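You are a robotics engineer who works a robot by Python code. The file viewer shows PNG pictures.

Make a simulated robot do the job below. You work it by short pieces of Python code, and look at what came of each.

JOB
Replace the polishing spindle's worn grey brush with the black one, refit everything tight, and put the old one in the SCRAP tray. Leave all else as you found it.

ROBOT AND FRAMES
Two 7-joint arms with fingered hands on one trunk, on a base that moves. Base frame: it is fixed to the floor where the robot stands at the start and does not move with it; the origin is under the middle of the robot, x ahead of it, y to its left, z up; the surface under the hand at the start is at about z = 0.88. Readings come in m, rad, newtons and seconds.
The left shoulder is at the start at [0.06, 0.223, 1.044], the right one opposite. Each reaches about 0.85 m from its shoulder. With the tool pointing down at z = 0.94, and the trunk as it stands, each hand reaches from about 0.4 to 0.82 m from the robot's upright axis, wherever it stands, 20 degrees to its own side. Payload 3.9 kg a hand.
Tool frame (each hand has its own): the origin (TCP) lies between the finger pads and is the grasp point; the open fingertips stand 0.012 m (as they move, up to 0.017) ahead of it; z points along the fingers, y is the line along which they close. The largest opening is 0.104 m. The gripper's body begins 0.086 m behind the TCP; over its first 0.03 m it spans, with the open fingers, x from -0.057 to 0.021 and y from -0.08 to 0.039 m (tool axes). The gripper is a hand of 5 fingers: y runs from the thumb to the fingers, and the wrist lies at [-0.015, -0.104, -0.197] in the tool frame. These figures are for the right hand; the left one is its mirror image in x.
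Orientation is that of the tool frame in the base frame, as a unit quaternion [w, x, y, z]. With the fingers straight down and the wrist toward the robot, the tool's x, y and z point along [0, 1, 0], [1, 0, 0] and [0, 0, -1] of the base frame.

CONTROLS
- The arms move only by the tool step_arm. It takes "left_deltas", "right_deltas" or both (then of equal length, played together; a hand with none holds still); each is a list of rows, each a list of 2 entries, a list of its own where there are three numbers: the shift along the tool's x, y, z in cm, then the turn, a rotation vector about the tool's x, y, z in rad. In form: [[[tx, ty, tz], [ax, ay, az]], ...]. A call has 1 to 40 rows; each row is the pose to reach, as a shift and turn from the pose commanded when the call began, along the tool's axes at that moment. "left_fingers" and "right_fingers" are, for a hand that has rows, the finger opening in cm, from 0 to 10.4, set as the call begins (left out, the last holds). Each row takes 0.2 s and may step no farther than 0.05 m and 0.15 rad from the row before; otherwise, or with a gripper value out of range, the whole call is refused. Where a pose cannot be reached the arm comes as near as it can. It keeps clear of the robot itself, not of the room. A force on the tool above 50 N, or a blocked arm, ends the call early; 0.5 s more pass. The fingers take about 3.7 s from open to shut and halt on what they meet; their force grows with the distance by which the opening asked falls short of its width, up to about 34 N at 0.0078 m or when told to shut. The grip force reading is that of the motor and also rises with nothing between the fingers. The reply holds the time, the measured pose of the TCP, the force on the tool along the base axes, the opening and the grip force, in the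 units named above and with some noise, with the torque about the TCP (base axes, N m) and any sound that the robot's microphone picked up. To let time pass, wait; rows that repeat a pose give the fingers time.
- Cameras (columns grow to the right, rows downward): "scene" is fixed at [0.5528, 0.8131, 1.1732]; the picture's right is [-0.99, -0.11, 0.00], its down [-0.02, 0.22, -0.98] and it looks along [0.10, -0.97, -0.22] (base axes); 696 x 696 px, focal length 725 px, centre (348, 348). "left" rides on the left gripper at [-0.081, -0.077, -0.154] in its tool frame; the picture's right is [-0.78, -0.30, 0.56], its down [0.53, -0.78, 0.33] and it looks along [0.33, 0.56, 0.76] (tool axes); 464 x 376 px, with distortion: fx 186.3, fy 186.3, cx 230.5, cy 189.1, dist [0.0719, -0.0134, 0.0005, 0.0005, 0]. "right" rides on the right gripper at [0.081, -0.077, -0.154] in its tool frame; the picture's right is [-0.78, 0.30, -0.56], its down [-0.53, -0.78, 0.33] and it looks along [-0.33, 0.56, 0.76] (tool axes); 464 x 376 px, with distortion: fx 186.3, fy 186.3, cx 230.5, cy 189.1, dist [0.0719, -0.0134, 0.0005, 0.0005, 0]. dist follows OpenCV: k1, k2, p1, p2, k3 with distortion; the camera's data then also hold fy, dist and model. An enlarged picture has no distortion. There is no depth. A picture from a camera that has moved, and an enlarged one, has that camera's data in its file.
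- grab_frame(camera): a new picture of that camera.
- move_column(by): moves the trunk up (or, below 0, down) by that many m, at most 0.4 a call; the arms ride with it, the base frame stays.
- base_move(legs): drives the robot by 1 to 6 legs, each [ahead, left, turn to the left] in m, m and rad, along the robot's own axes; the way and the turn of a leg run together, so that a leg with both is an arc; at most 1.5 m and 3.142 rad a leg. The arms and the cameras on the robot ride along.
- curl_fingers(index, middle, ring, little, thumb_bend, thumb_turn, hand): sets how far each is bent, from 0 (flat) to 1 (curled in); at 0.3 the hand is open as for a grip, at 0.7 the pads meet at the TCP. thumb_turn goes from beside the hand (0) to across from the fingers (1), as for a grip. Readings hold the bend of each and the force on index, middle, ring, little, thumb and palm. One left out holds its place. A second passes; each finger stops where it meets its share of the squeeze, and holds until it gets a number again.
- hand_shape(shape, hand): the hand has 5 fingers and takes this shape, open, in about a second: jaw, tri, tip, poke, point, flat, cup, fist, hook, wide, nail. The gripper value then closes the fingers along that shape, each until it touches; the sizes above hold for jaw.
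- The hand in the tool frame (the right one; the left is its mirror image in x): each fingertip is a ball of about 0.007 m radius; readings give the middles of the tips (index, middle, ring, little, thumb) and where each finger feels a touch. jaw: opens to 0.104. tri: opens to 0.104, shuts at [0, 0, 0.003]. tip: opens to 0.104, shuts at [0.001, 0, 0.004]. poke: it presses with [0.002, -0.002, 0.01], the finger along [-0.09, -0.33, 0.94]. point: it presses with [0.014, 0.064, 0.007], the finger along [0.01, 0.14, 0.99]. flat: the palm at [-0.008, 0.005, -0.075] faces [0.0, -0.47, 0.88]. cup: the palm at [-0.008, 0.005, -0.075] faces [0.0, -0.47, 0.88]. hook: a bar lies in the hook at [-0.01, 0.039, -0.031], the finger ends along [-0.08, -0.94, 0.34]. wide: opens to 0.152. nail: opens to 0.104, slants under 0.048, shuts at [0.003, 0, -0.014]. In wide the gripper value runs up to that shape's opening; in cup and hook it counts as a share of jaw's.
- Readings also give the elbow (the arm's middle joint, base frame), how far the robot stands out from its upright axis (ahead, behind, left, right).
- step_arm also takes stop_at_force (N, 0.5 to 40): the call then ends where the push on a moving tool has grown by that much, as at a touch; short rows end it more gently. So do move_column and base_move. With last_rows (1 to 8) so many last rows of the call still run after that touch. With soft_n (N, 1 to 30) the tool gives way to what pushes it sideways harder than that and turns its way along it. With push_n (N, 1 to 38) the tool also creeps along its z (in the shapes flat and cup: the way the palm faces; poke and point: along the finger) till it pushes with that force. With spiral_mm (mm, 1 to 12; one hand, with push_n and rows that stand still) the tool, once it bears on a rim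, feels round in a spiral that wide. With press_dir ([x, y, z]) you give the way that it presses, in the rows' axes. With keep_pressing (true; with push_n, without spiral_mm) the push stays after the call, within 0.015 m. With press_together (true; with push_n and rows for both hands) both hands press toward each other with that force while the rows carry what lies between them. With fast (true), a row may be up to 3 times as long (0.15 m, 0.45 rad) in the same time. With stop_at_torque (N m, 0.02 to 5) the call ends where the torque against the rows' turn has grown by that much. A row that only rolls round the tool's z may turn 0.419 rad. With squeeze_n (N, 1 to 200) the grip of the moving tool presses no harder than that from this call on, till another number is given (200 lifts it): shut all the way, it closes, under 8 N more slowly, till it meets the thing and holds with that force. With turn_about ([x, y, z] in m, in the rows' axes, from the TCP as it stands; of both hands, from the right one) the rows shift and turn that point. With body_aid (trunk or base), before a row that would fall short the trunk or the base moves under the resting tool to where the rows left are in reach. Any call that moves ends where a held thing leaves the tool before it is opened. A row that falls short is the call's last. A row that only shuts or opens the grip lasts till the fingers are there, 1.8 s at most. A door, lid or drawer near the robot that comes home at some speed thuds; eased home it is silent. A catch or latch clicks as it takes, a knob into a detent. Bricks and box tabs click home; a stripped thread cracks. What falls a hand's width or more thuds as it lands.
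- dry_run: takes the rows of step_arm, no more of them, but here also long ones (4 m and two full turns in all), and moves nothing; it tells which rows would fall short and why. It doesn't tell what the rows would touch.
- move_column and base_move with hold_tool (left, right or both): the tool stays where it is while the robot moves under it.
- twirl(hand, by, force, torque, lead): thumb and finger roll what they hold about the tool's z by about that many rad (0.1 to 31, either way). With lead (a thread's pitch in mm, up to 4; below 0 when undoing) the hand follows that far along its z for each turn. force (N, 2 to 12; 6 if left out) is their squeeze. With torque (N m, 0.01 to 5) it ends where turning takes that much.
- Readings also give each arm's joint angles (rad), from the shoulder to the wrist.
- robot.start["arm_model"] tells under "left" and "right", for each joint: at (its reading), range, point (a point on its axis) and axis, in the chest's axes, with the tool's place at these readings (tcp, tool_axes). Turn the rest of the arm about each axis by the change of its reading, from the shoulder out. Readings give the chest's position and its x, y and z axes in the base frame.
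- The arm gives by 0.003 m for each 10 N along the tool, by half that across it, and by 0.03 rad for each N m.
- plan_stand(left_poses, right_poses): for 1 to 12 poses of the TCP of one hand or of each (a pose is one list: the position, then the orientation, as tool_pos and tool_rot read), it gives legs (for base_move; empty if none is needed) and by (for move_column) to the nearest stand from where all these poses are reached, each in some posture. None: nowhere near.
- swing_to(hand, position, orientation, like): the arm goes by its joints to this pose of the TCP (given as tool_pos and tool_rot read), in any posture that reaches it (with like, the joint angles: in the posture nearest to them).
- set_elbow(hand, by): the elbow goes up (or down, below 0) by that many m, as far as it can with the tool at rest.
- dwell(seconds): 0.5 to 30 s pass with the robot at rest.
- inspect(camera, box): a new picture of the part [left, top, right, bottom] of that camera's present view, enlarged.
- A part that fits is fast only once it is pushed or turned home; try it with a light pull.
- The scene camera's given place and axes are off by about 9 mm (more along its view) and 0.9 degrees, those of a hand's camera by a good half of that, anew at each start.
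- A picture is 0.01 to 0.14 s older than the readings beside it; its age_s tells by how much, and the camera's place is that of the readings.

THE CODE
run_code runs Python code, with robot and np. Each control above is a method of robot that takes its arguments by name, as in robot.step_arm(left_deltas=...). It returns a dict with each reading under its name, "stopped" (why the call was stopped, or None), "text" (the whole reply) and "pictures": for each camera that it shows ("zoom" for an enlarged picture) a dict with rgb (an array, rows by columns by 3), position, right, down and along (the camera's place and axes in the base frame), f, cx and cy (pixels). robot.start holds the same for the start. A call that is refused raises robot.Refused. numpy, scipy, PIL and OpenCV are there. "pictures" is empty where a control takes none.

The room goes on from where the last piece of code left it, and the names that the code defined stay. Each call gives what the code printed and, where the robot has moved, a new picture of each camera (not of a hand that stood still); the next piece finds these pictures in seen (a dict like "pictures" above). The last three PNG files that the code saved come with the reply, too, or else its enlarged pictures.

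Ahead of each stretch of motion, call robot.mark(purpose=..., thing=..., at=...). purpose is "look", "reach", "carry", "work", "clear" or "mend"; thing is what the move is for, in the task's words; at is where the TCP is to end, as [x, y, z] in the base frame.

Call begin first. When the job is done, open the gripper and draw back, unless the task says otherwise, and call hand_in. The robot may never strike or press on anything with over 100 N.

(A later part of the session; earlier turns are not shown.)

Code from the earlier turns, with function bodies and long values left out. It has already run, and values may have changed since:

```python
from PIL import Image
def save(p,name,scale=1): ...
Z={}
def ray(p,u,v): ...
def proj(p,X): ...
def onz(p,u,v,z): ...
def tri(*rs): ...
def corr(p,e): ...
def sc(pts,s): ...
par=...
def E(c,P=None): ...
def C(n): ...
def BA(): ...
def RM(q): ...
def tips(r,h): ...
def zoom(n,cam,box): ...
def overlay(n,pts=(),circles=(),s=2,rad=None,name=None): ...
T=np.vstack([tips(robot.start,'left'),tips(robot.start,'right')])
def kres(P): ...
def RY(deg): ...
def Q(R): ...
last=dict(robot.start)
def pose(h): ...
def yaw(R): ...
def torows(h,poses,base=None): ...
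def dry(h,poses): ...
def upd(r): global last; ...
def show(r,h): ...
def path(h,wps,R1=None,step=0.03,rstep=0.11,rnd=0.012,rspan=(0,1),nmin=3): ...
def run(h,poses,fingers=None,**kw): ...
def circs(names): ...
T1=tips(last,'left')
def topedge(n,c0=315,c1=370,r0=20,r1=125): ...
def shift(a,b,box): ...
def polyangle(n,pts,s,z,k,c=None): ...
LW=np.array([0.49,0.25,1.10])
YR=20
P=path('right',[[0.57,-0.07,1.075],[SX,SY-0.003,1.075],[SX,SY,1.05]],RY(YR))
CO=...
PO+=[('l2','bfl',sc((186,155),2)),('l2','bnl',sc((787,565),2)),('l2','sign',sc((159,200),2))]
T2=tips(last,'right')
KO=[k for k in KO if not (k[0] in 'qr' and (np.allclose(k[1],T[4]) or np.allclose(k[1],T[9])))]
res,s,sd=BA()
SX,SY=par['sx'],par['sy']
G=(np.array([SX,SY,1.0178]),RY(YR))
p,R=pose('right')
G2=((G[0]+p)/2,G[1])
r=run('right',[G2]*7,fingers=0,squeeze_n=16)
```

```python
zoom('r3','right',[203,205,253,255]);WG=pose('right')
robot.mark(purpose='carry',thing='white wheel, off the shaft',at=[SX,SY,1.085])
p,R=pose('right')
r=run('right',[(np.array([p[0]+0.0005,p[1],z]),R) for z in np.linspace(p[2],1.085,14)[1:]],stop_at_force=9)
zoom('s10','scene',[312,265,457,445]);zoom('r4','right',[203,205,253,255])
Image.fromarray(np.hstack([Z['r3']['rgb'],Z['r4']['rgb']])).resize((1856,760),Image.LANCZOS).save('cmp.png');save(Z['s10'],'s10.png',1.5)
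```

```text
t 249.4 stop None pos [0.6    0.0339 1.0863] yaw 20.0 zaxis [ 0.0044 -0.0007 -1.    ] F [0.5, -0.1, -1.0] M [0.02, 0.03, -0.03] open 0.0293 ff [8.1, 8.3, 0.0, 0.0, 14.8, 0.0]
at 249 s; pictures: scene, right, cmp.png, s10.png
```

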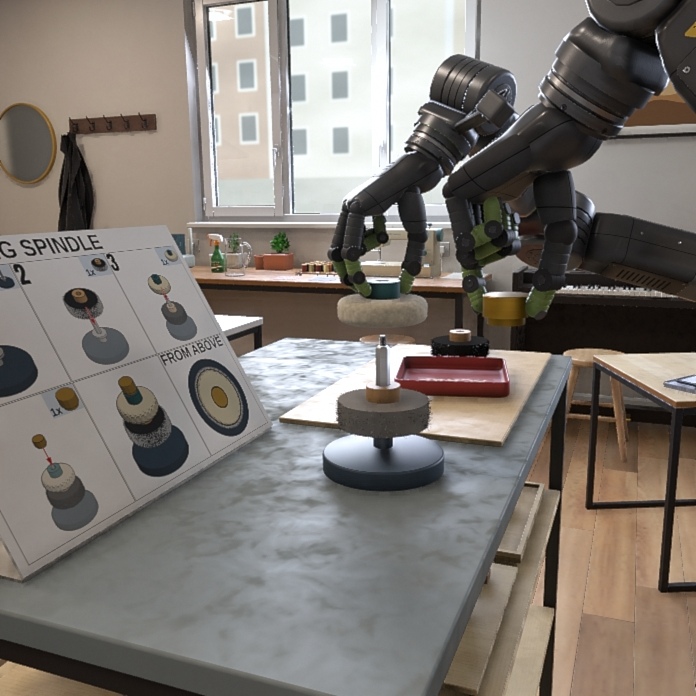

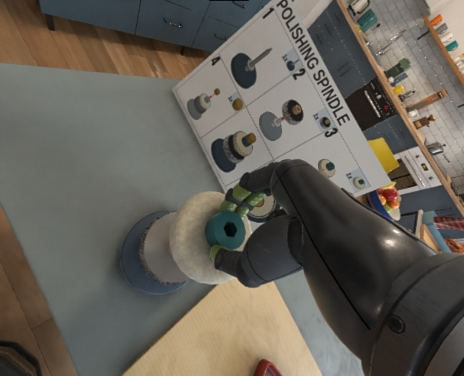

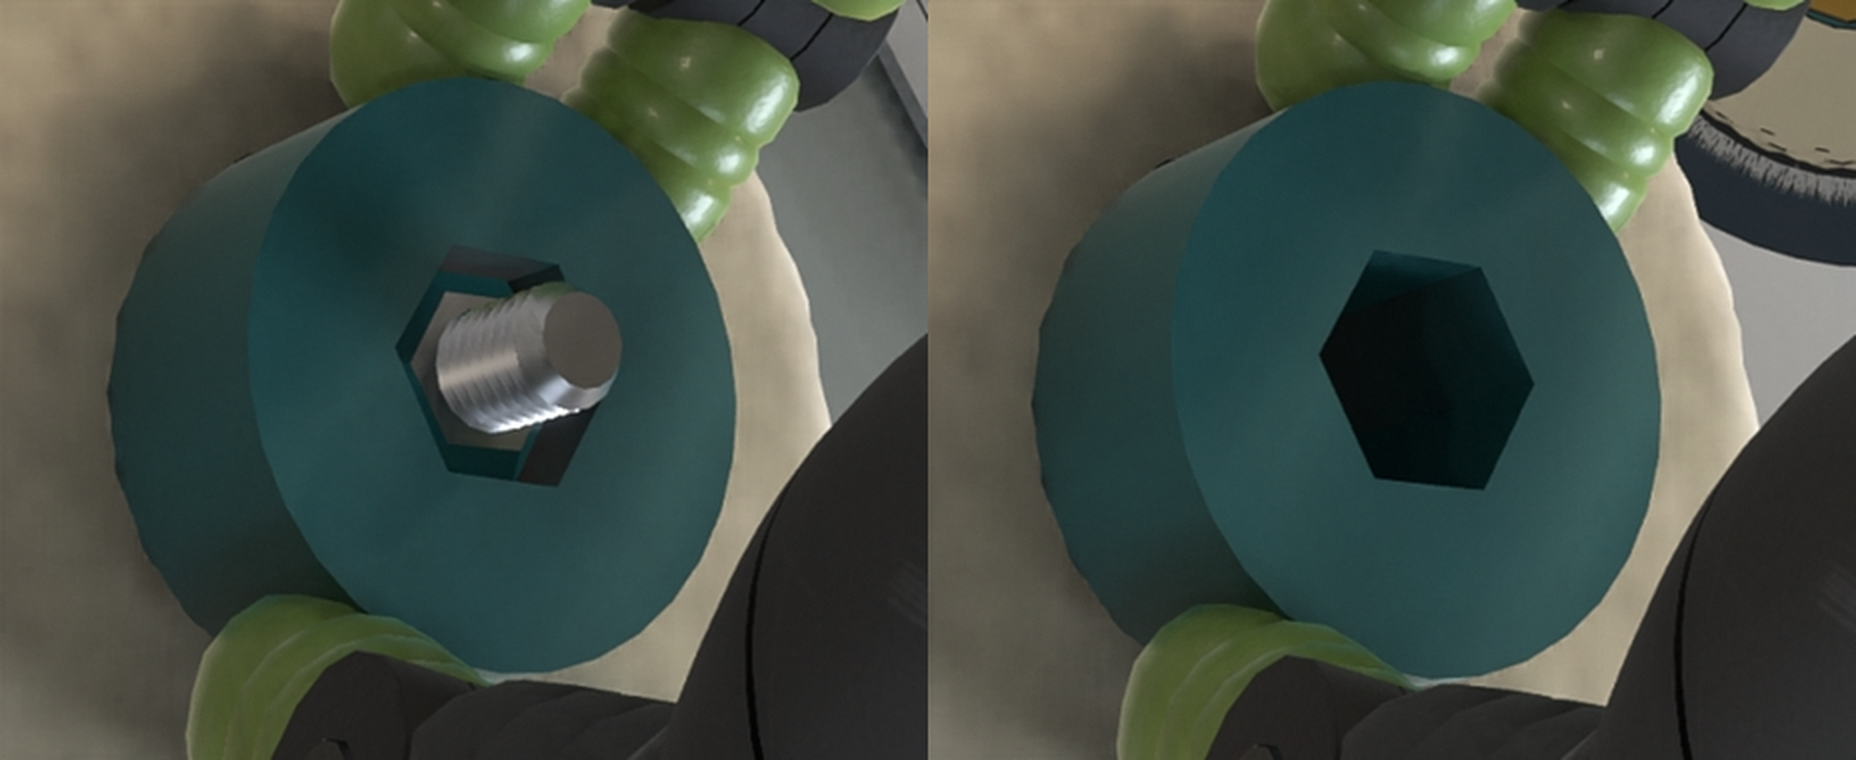

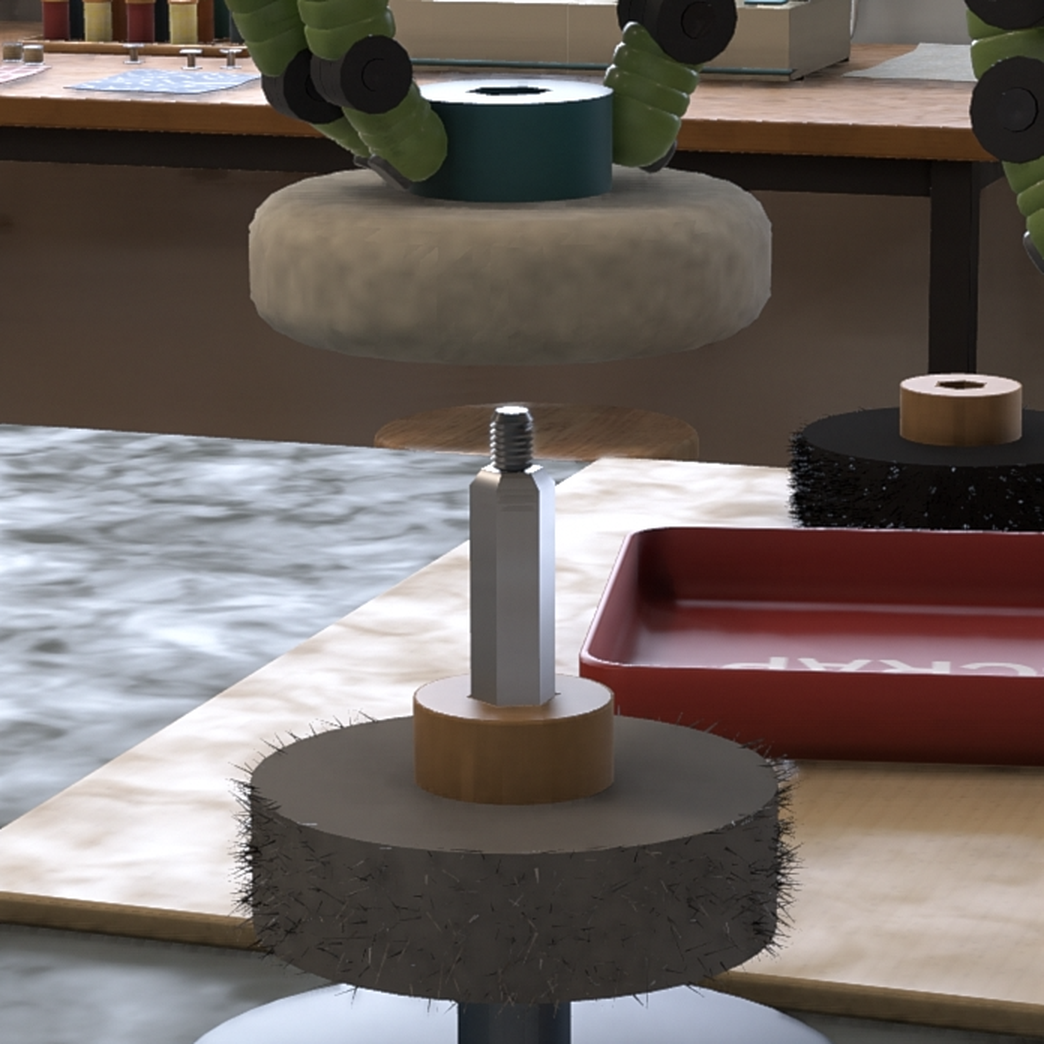

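```python
WP=np.array([0.545,-0.148,0.927]);YW=10
robot.mark(purpose='carry',thing='white wheel, set aside on the board',at=list(WP))
P=path('right',[[0.57,-0.07,1.085],[WP[0],WP[1],1.02],[WP[0],WP[1],0.936]],RY(YW),rnd=0.015,rspan=(0,0.8))
print(dry('right',P).split('\n')[0])
r=run('right',P)
p,R=pose('right')
r=run('right',[(p-[0,0,0.002*k],R) for k in range(1,9)],stop_at_force=3)
zoom('s11','scene',[370,320,510,460]);save(Z['s11'],'s11.png',1.2)
```

```text
every row is in reach
t 253.2 stop None pos [ 0.545  -0.1463  0.935 ] yaw 10.4 zaxis [-0.0056 -0.0005 -1.    ] F [0.8, -0.1, -0.5] M [0.02, 0.0, -0.01] open 0.0293 ff [7.9, 8.5, 0.0, 0.0, 14.8, 0.0]
t 254.9 stop stopped in row 6 (right hand): the force on the tool changed by as much as was asked; the commanded pose now lies on the row's line, as far along as the tool got pos [ 0.5448 -0.1484  0.9293] yaw 10.2 zaxis [-0.0044  0.001  -1.    ] F [-0.3, -0.1, -0.2] M [0.03, -0.02, 0.01] open 0.0299 ff [8.2, 7.8, 0.1, 0.0, 15.2, 0.1]
at 255 s; pictures: scene, right, s11.png
```

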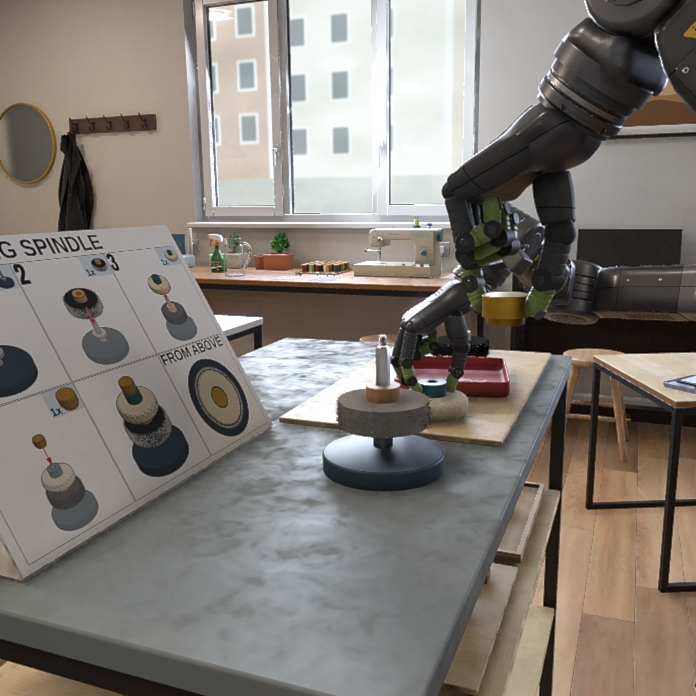

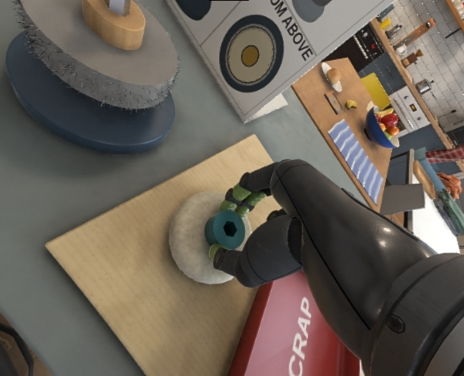

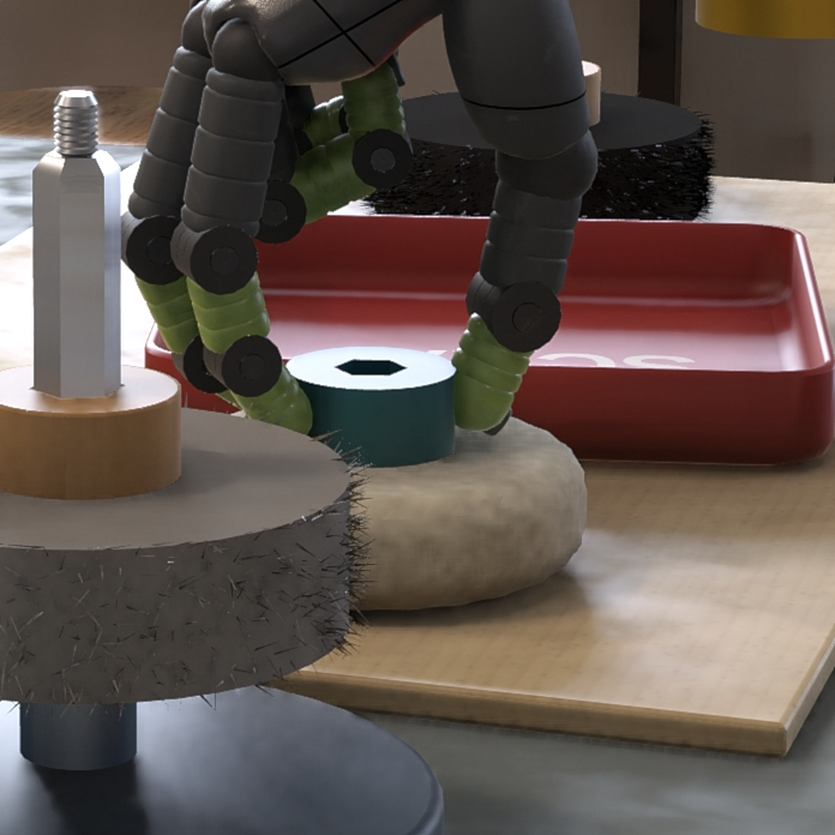

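```python
WSET=pose('right');p,R=WSET
robot.mark(purpose='clear',thing='white wheel',at=list(p+[0,0,0.03]))
r=run('right',[(p-[0,0,0.0005],R)]*3,fingers=5.6)
robot.mark(purpose='reach',thing='worn grey brush by its hub',at=[SX,SY,0.9745])
P=path('right',[p+[0,0,0.07],[0.575,-0.05,1.06],[SX,SY,1.06],[SX,SY,1.0]],RY(YR),rnd=0.012,rspan=(0.15,0.75))
print(dry('right',P).split('\n')[0])
r=run('right',P)
zoom('r5','right',[185,185,275,275]);overlay('r5',[],[(SX,SY,par['z_greytop']+0.018,par['r_hub'])])
zoom('s12','scene',[322,290,452,420]);save(Z['s12'],'s12.png',1.5)
```

```text
t 256.9 stop None pos [ 0.5454 -0.1488  0.9288] yaw 10.2 zaxis [-0.0056 -0.0005 -1.    ] F [0.4, -0.6, -0.8] M [0.05, 0.01, 0.0] open 0.0562 ff [0.0, 0.1, 0.0, 0.1, 0.0, 0.1]
every row is in reach
t 260.5 stop None pos [0.6014 0.0336 0.9986] yaw 20.0 zaxis [ 0.0011  0.0016 -1.    ] F [0.4, 0.6, -0.1] M [-0.03, 0.0, -0.01] open 0.0562 ff [0.0, 0.0, 0.1, 0.1, 0.1, 0.1]
at 261 s; pictures: scene, right, r5.png, s12.png
```

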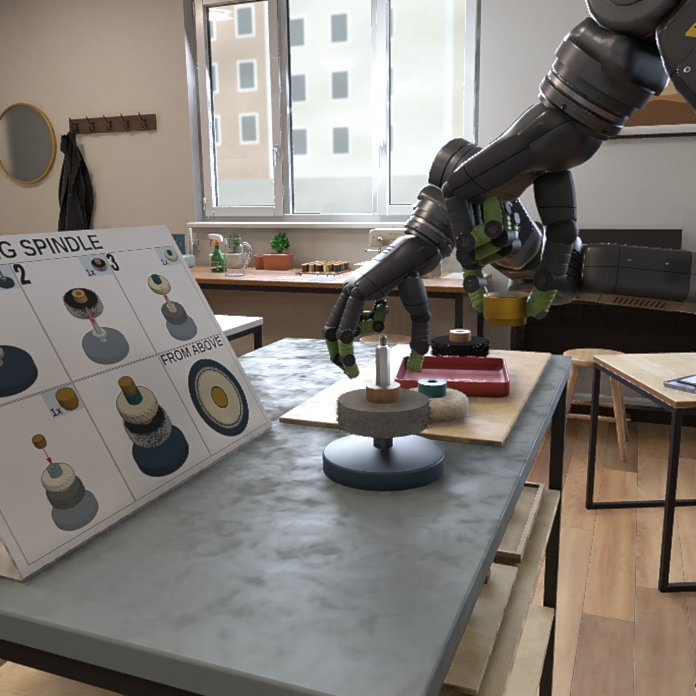

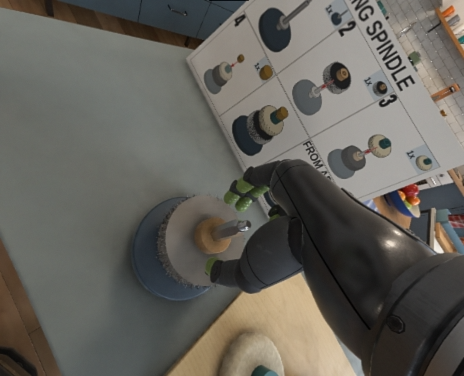

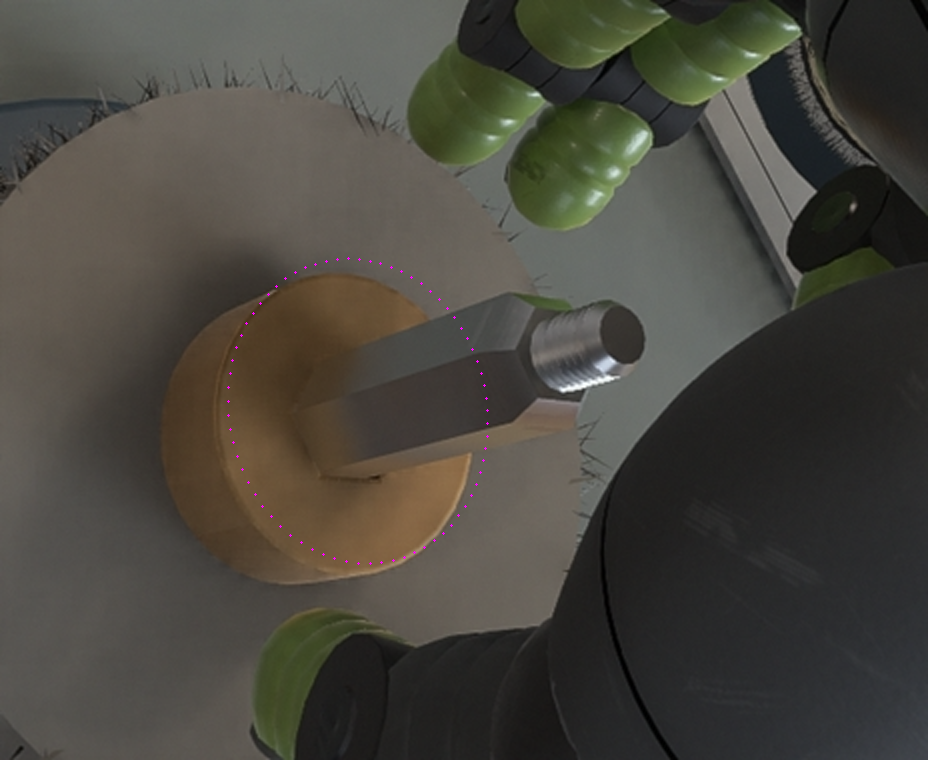

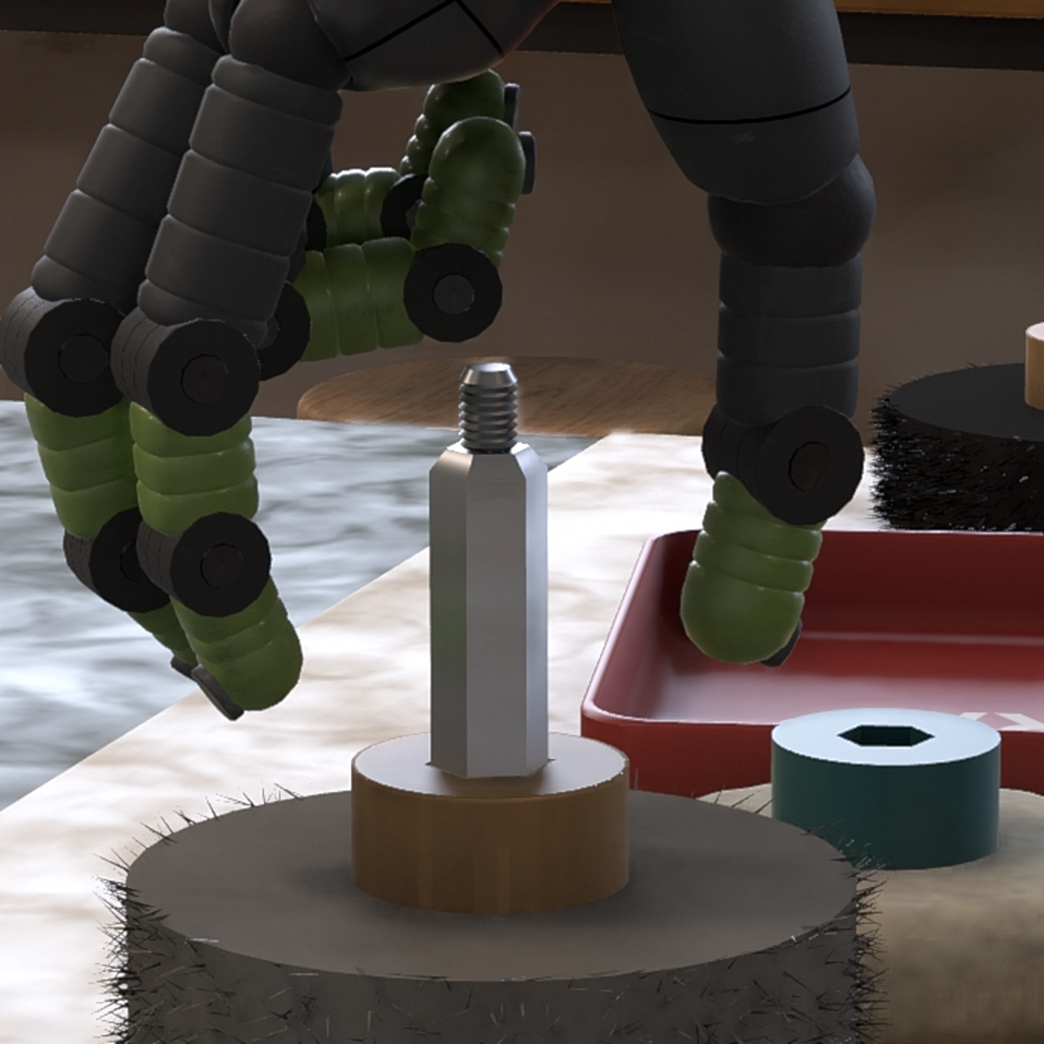

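```python
HEX=12.0
print('stud top by scene/right',tri(ray(C('s12'),*sc((488,367),1.5)),ray(C('r5'),*sc((622,336),2))))
r=run('right',path('right',[[SX-0.0003,SY,0.974]],RY(YR),step=0.012),fingers=4.8)
p,R=pose('right');G2=((np.array([SX-0.0003,SY,0.974])+p)/2,RY(YR))
r=run('right',[G2]*7,fingers=0,squeeze_n=18)
print(r['right_fingertips'],r.get('right_touch'),r.get('right_mean force'))
GG=pose('right')
zoom('s13','scene',[322,320,452,450]);save(Z['s13'],'s13.png',1.2)
ff=r['right_finger forces']
if min(ff[0],ff[1],ff[4])>3 and np.linalg.norm(r['right_mean force'])<4:
    robot.mark(purpose='carry',thing='worn grey brush, off the shaft',at=[SX,SY,1.087])
    p,R=pose('right')
    r=run('right',[(np.array([p[0],p[1],z]),R) for z in np.linspace(p[2],1.087,21)[1:]],stop_at_force=10)
    zoom('s14','scene',[302,265,482,465]);save(Z['s14'],'s14.png',1.5)
```

```text
stud top by scene/right (array([0.5992, 0.0322, 1.0305]), [0.0005495025122008049, 0.0005495025122006173])
t 261.8 stop None pos [0.5966 0.0319 0.9758] yaw 20.0 zaxis [ 0.0011  0.0016 -1.    ] F [-0.6, 0.1, -0.1] M [0.0, -0.01, 0.02] open 0.0476 ff [0.0, 0.0, 0.1, 0.1, 0.1, 0.0]
t 263.6 stop None pos [0.5996 0.0335 0.9752] yaw 20.0 zaxis [ 0.0011  0.0016 -1.    ] F [1.0, -0.2, -0.4] M [0.03, -0.04, -0.01] open 0.0289 ff [8.9, 9.5, 0.0, 0.0, 16.2, 0.1]
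[[0.0093, 0.0218, 0.005], [-0.0089, 0.0222, 0.0044], [-0.0247, -0.0071, -0.0638], [-0.0363, -0.0074, -0.0678], [0.0009, -0.0235, 0.0027]] [[0.0064, 0.0176, 0.004], [-0.0063, 0.0177, 0.0043], None, None, [0.0011, -0.018, 0.0031]] [0.3, 0.12, 0.05]
t 268.4 stop None pos [0.5978 0.0337 1.086 ] yaw 20.0 zaxis [ 0.0011  0.0016 -1.    ] F [-0.6, -1.1, -1.3] M [-0.04, 0.01, -0.03] open 0.0284 ff [9.1, 9.1, 0.0, 0.0, 16.4, 0.0]
at 268 s; pictures: scene, right, s13.png, s14.png
```

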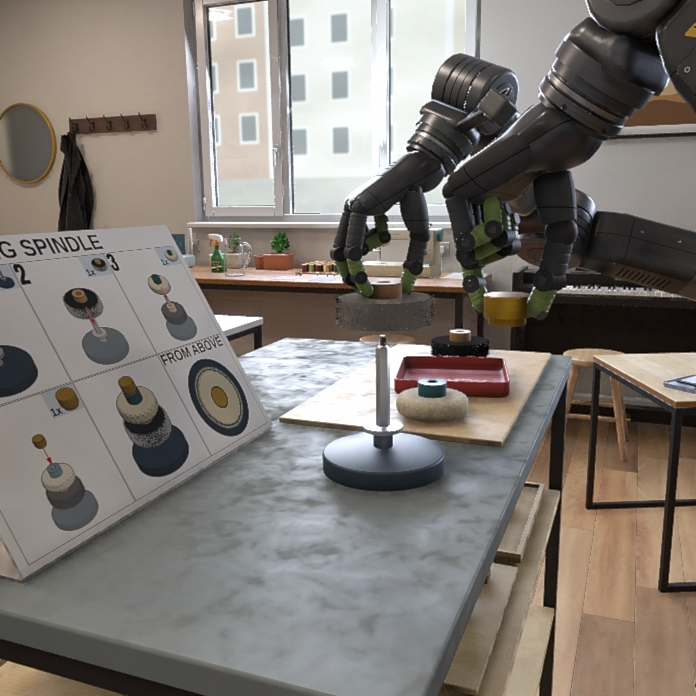

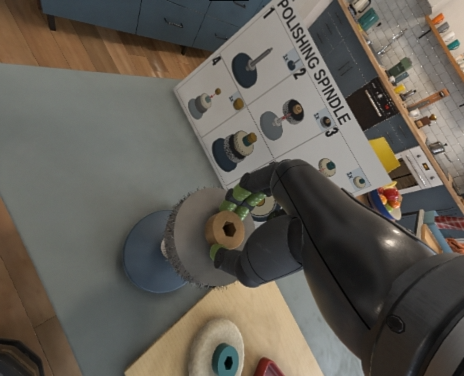

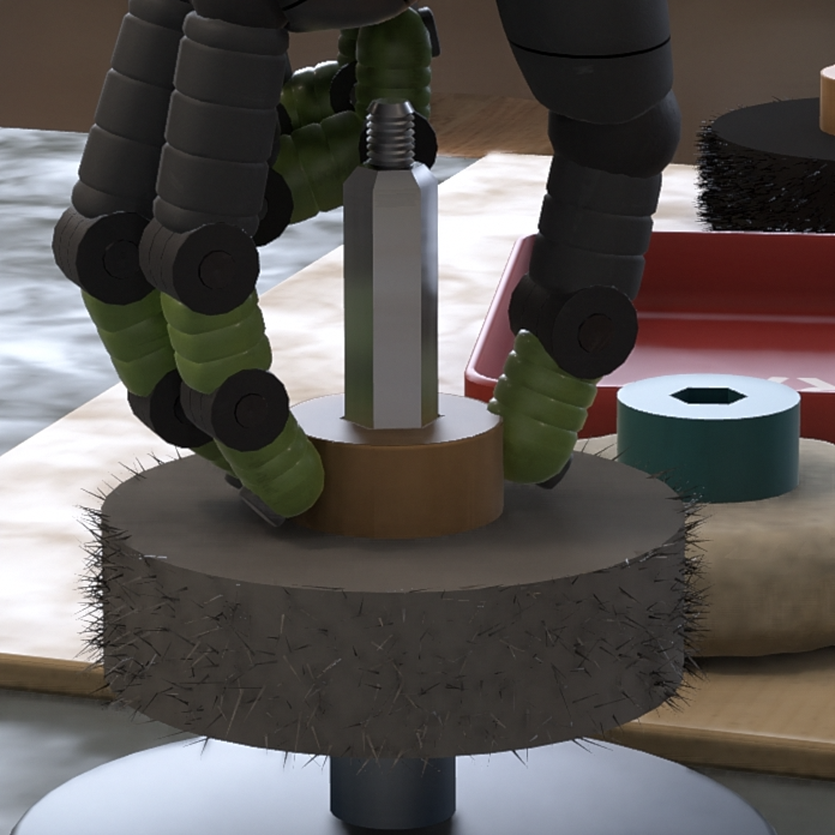

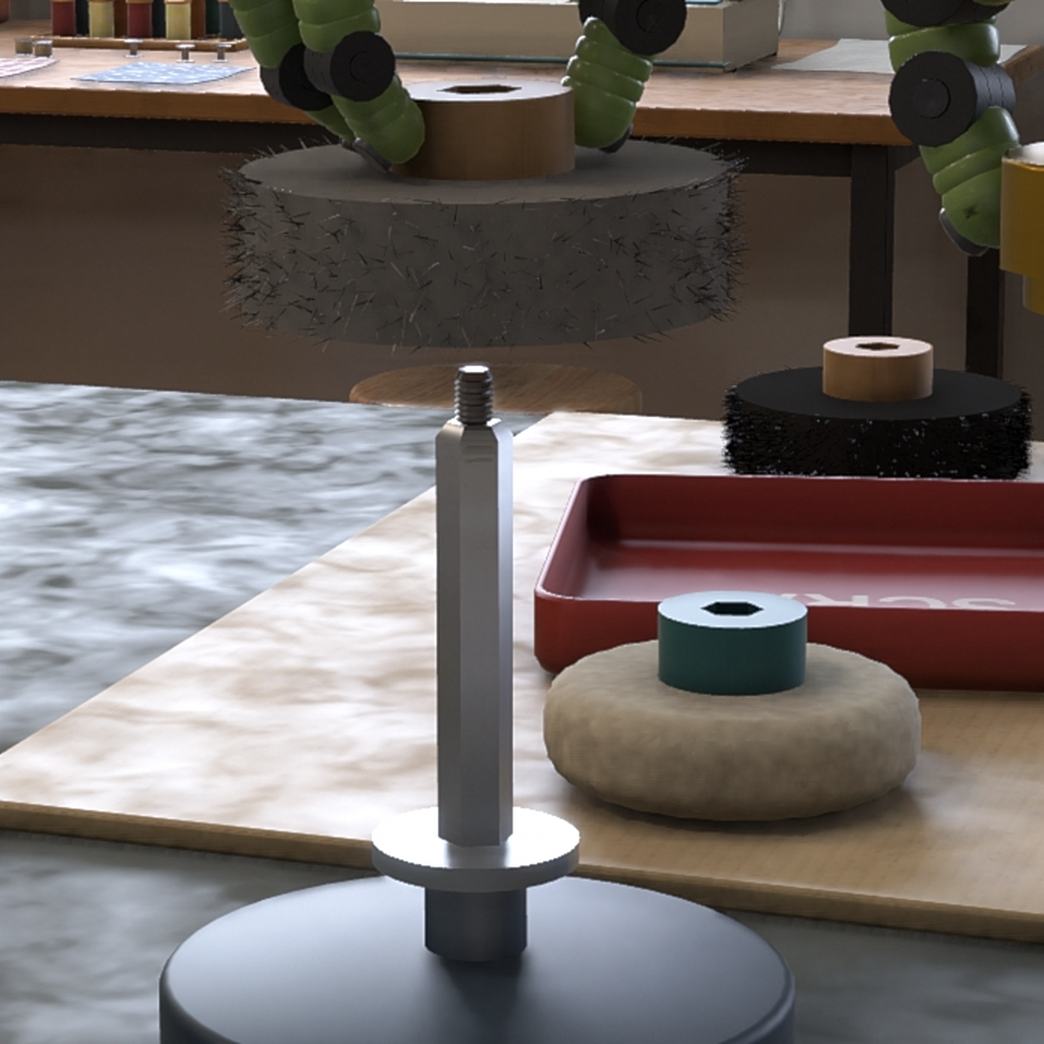

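```python
zoom('r6','right',[203,205,253,255]);GH=pose('right')
GP=np.array([0.665,-0.188,0.931])
robot.mark(purpose='carry',thing='worn grey brush, set aside until the spindle is refitted',at=list(GP))
P=path('right',[[0.635,-0.075,1.088],[GP[0],GP[1],1.025],[GP[0],GP[1],0.939]],RY(0),rnd=0.015,rspan=(0,0.8))
print(dry('right',P).split('\n')[0])
r=run('right',P)
p,R=pose('right')
r=run('right',[(p-[0,0,0.002*k],R) for k in range(1,9)],stop_at_force=3)
zoom('s15','scene',[290,320,450,480]);save(Z['s15'],'s15.png',1.2)
```

```text
every row is in reach
t 271.8 stop None pos [ 0.6674 -0.1874  0.9425] yaw 0.2 zaxis [-0.0028 -0.0028 -1.    ] F [0.6, 0.0, -1.1] M [-0.01, -0.01, 0.0] open 0.0284 ff [8.9, 9.0, 0.1, 0.0, 16.0, 0.1]
t 273.7 stop stopped in row 7 (right hand): the force on the tool changed by as much as was asked; the commanded pose now lies on the row's line, as far along as the tool got pos [ 0.6663 -0.1884  0.9309] yaw 0.2 zaxis [-0.0028 -0.0028 -1.    ] F [0.3, 0.7, -0.5] M [-0.01, -0.05, 0.02] open 0.0285 ff [9.1, 9.4, 0.0, 0.0, 16.4, 0.1]
at 274 s; pictures: scene, right, s15.png
```

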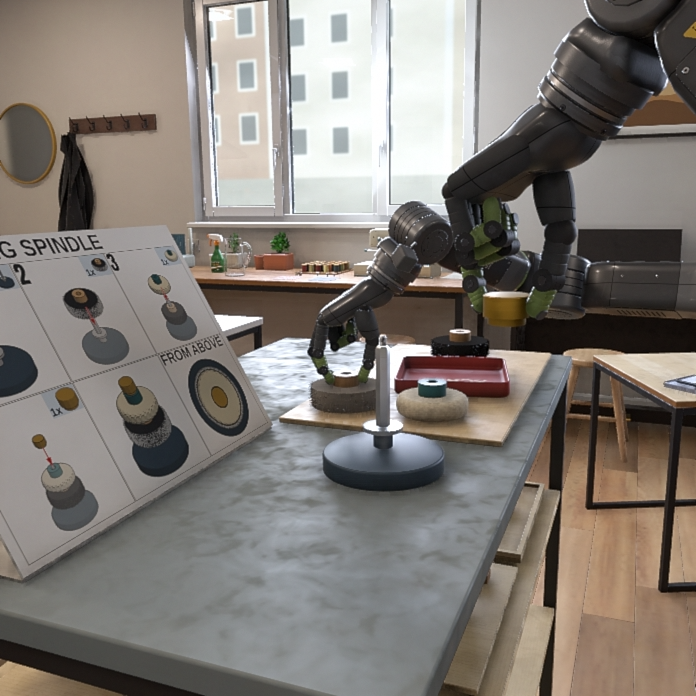

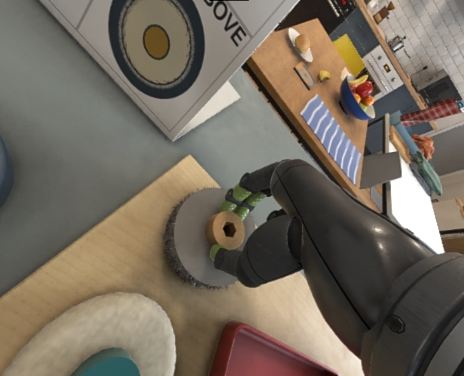

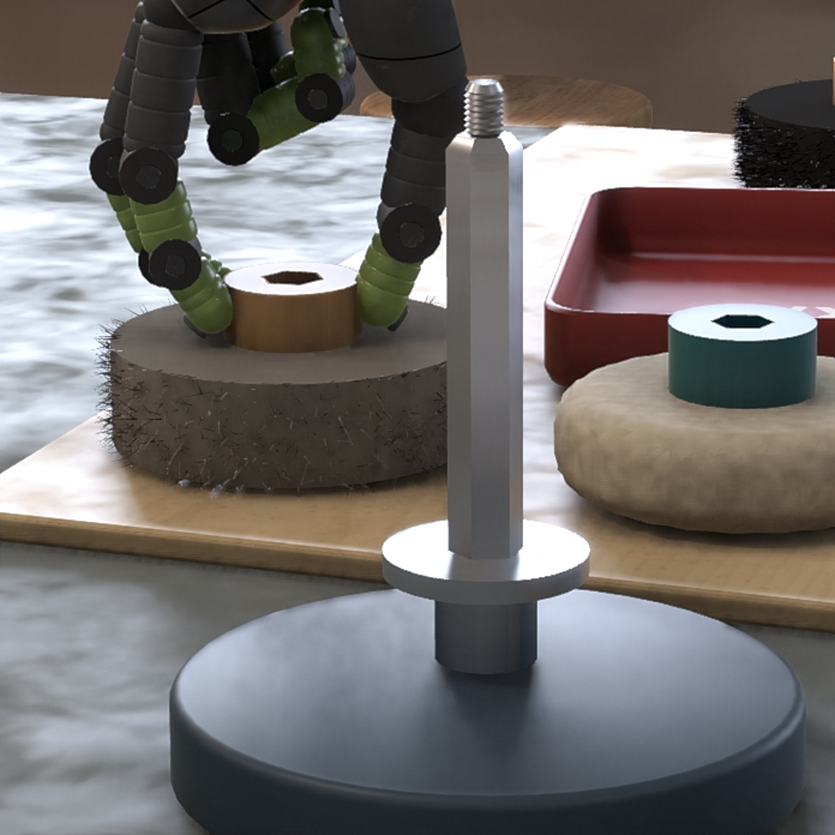

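```python
GSET=pose('right');p,R=GSET
robot.mark(purpose='clear',thing='worn grey brush',at=list(p+[0,0,0.03]))
r=run('right',[(p,R)]*3,fingers=5.8)
zh=par['bflz']+0.044
c,rr,va,al=polyangle('h',[(540,341),(568,361),(575,414),(556,447),(528,428),(522,375)],2,zh,6);print(c,va)
YB=YR-51.2
robot.mark(purpose='reach',thing='black brush by its hub',at=[c[0],c[1],0.93])
P=path('right',[p+[0,0,0.06],[c[0],c[1],1.0],[c[0],c[1],0.96]],RY(YB),rnd=0.015,rspan=(0.1,0.9),step=0.04)
print(dry('right',P).split('\n')[0])
r=run('right',P)
zoom('r7','right',[180,200,250,270]);overlay('r7',[],[(c[0],c[1],zh,par['r_hub'])])
```

```text
t 275.5 stop None pos [ 0.6665 -0.1894  0.9303] yaw 0.2 zaxis [-0.0028 -0.0028 -1.    ] F [-0.5, -0.1, 0.3] M [0.0, 0.04, -0.03] open 0.0582 ff [0.1, 0.1, 0.0, 0.0, 0.1, 0.1]
[ 0.4945 -0.523 ] 21.103206994656162
every row is in reach
t 279.6 stop None pos [ 0.4924 -0.5224  0.9612] yaw -31.3 zaxis [ 0.0002 -0.0045 -1.    ] F [0.0, 0.1, 0.0] M [0.01, -0.04, 0.03] open 0.0582 ff [0.1, 0.0, 0.1, 0.1, 0.1, 0.0]
at 280 s; pictures: scene, right, r7.png
```

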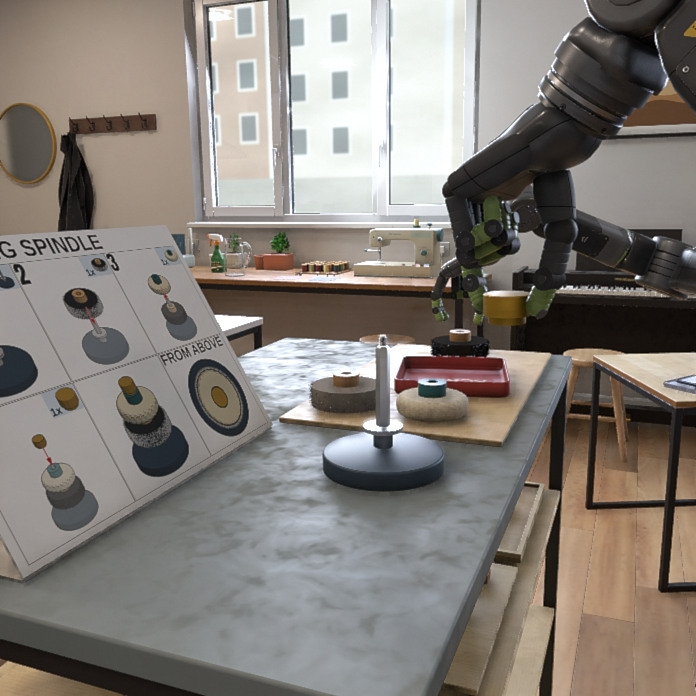

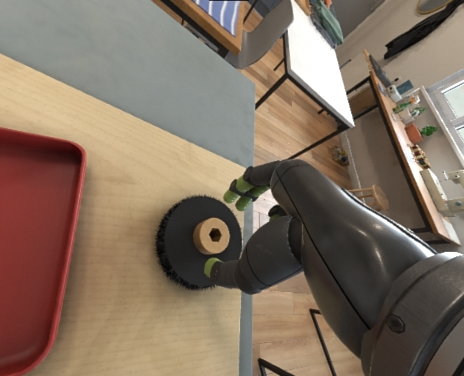

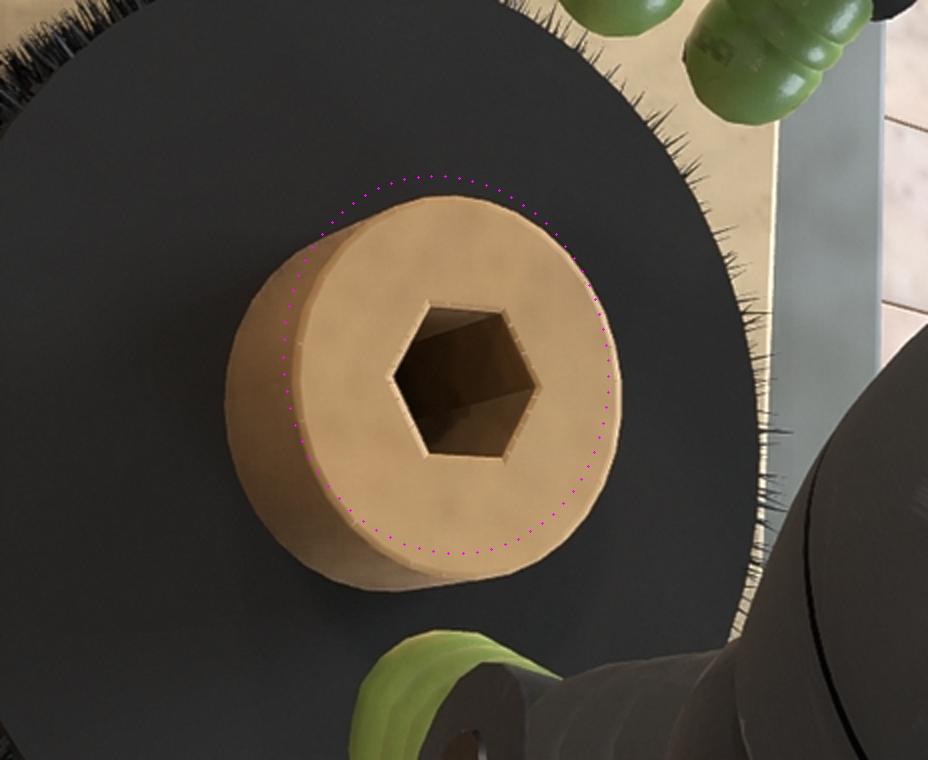

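```python
c,rr,va,al=polyangle('r7',[(430,306),(501,312),(536,386),(503,457),(429,453),(393,378)],2,zh,6);print(c,rr,va,al)
print(polyangle('r7',[(447,195),(621,385),(468,580),(292,375),(560,243),(350,525),(580,525)],2,zh,6)[:2])
BG=np.array([c[0],c[1],0.930])
robot.mark(purpose='reach',thing='black brush by its hub',at=list(BG))
r=run('right',path('right',[BG],RY(YB),step=0.014),fingers=4.8)
p,R=pose('right')
r=run('right',[((BG+p)/2,RY(YB))]*7,fingers=0,squeeze_n=18)
print(r['right_fingertips'],r.get('right_touch'),r.get('right_mean force'))
zoom('r8','right',[203,205,253,255])
Image.fromarray(np.hstack([Z['r6']['rgb'],Z['r8']['rgb']])).resize((1856,760),Image.LANCZOS).save('cmp.png')
```

```text
[ 0.4921 -0.5242] [0.0084 0.0084 0.0083 0.0085 0.0084 0.0084] 22.148134151804783 [21.9734 22.1948 21.9098 22.2578 21.4816 23.0722]
(array([ 0.4922, -0.5241]), array([0.0191, 0.0191, 0.0192, 0.0193, 0.0193, 0.0191, 0.0193]))
t 280.8 stop None pos [ 0.4933 -0.5221  0.9293] yaw -31.2 zaxis [ 0.0033  0.0064 -1.    ] F [-0.3, -0.1, -0.2] M [0.01, -0.04, 0.02] open 0.0471 ff [0.2, 0.0, 0.1, 0.1, 0.1, 0.0]
t 282.6 stop None pos [ 0.4921 -0.5236  0.9296] yaw -31.3 zaxis [-0.0035 -0.002  -1.    ] F [0.9, -0.6, 1.0] M [0.0, -0.05, 0.0] open 0.0287 ff [7.4, 5.1, 0.1, 0.0, 12.2, 0.0]
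[[0.0091, 0.0221, 0.0039], [-0.0079, 0.0212, 0.0035], [-0.0249, -0.0074, -0.062], [-0.0359, -0.0072, -0.0672], [0.0008, -0.0247, 0.0028]] [[0.0076, 0.0165, 0.0047], [-0.0074, 0.0174, 0.0043], None, None, [0.0012, -0.0195, 0.0033]] [-0.09, -0.05, -0.04]
at 283 s; pictures: scene, right, cmp.png
```

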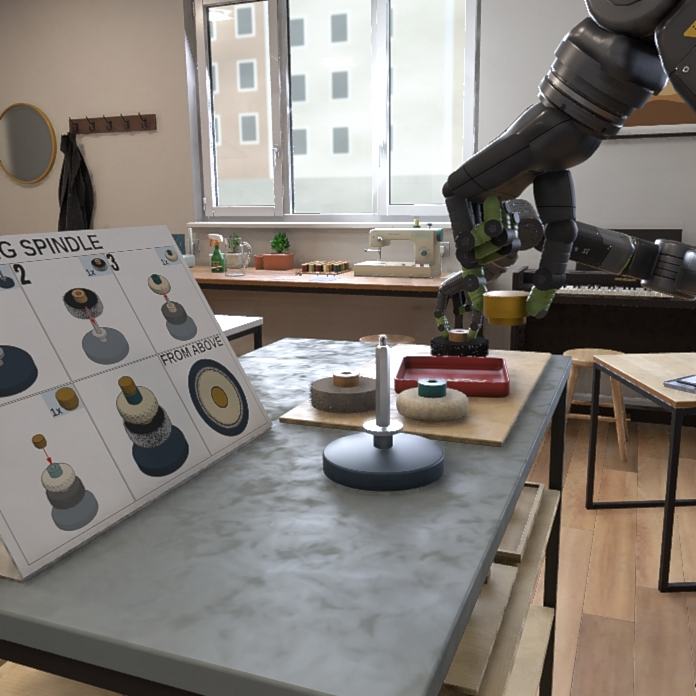

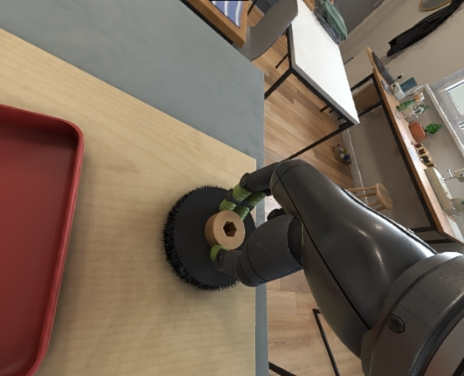

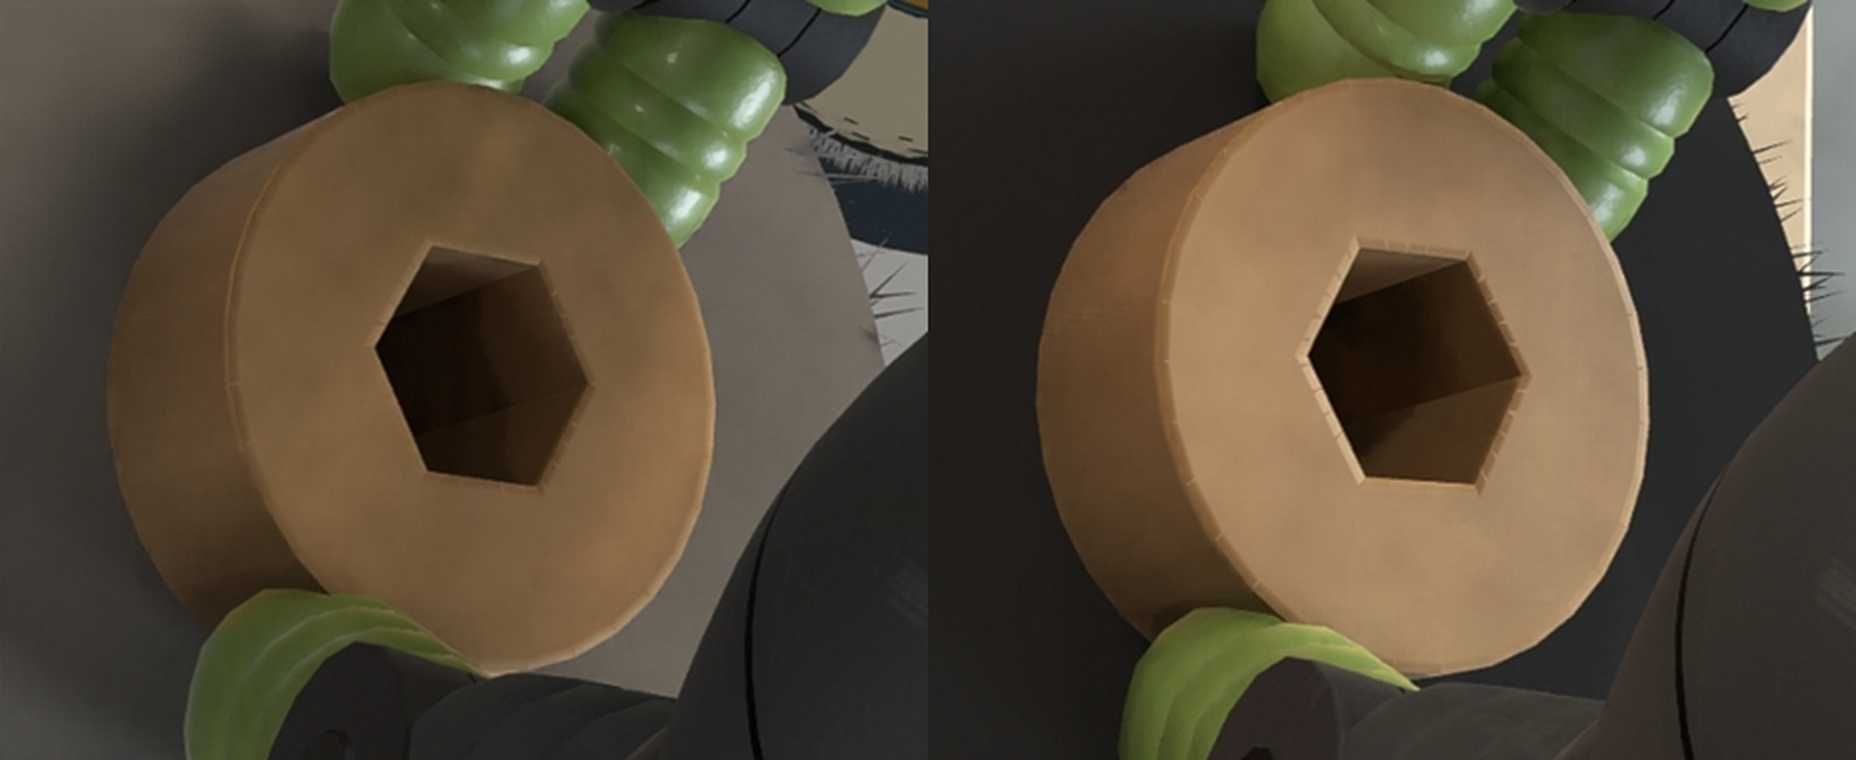

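```python
print('grey in hand',polyangle('r6',[(432,246),(539,264),(587,384),(537,486),(427,470),(376,347)],2,GH[0][2]+0.0015,6),GH[0])
c,rr,va,al=polyangle('r8',[(1361-928,247),(1467-928,260),(1521-928,376),(1476-928,484),(1365-928,477),(1308-928,356)],2,zh,6);print(c,rr,va,al)
p,R=pose('right')
YP=yaw(R)+(HEX+60-va);print(YP)
robot.mark(purpose='carry',thing='black brush onto the spindle',at=[SX,SY,0.975])
P=path('right',[p+[0,0,0.09],[0.565,-0.15,1.098],[SX,SY,1.098],[SX,SY,1.079]],RY(YP),rnd=0.012,rspan=(0.12,0.9),step=0.04)
print(dry('right',P).split('\n')[0],len(P))
r=run('right',P+[P[-1]])
zoom('r9','right',[203,205,253,255]);save(Z['r9'],'r9.png',2)
zoom('s16','scene',[322,265,442,385]);save(Z['s16'],'s16.png',1.5)
zoom('l6','left',[220,45,320,135]);save(Z['l6'],'l6.png',2)
```

```text
grey in hand (array([0.5998, 0.0315]), array([0.0084, 0.0085, 0.0082, 0.0085, 0.0084, 0.0083]), np.float64(9.569335340996682), array([10.323 ,  9.6345,  8.4361,  9.8783,  9.5256,  9.6168])) [0.5978 0.0337 1.086 ]
[ 0.4947 -0.5249] [0.0084 0.0085 0.0083 0.0085 0.0084 0.0083] 21.77888374977199 [21.2335 21.6471 21.4518 22.5634 21.7859 21.9922]
18.886502154068495
every row is in reach 20
t 288.0 stop None pos [0.5985 0.0318 1.0778] yaw 19.1 zaxis [ 0.0033 -0.0023 -1.    ] F [0.3, -0.5, -1.1] M [0.0, 0.03, -0.01] open 0.0286 ff [9.9, 9.9, 0.1, 0.0, 16.7, 0.0]
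at 288 s; pictures: scene, right, r9.png, s16.png, l6.png
```

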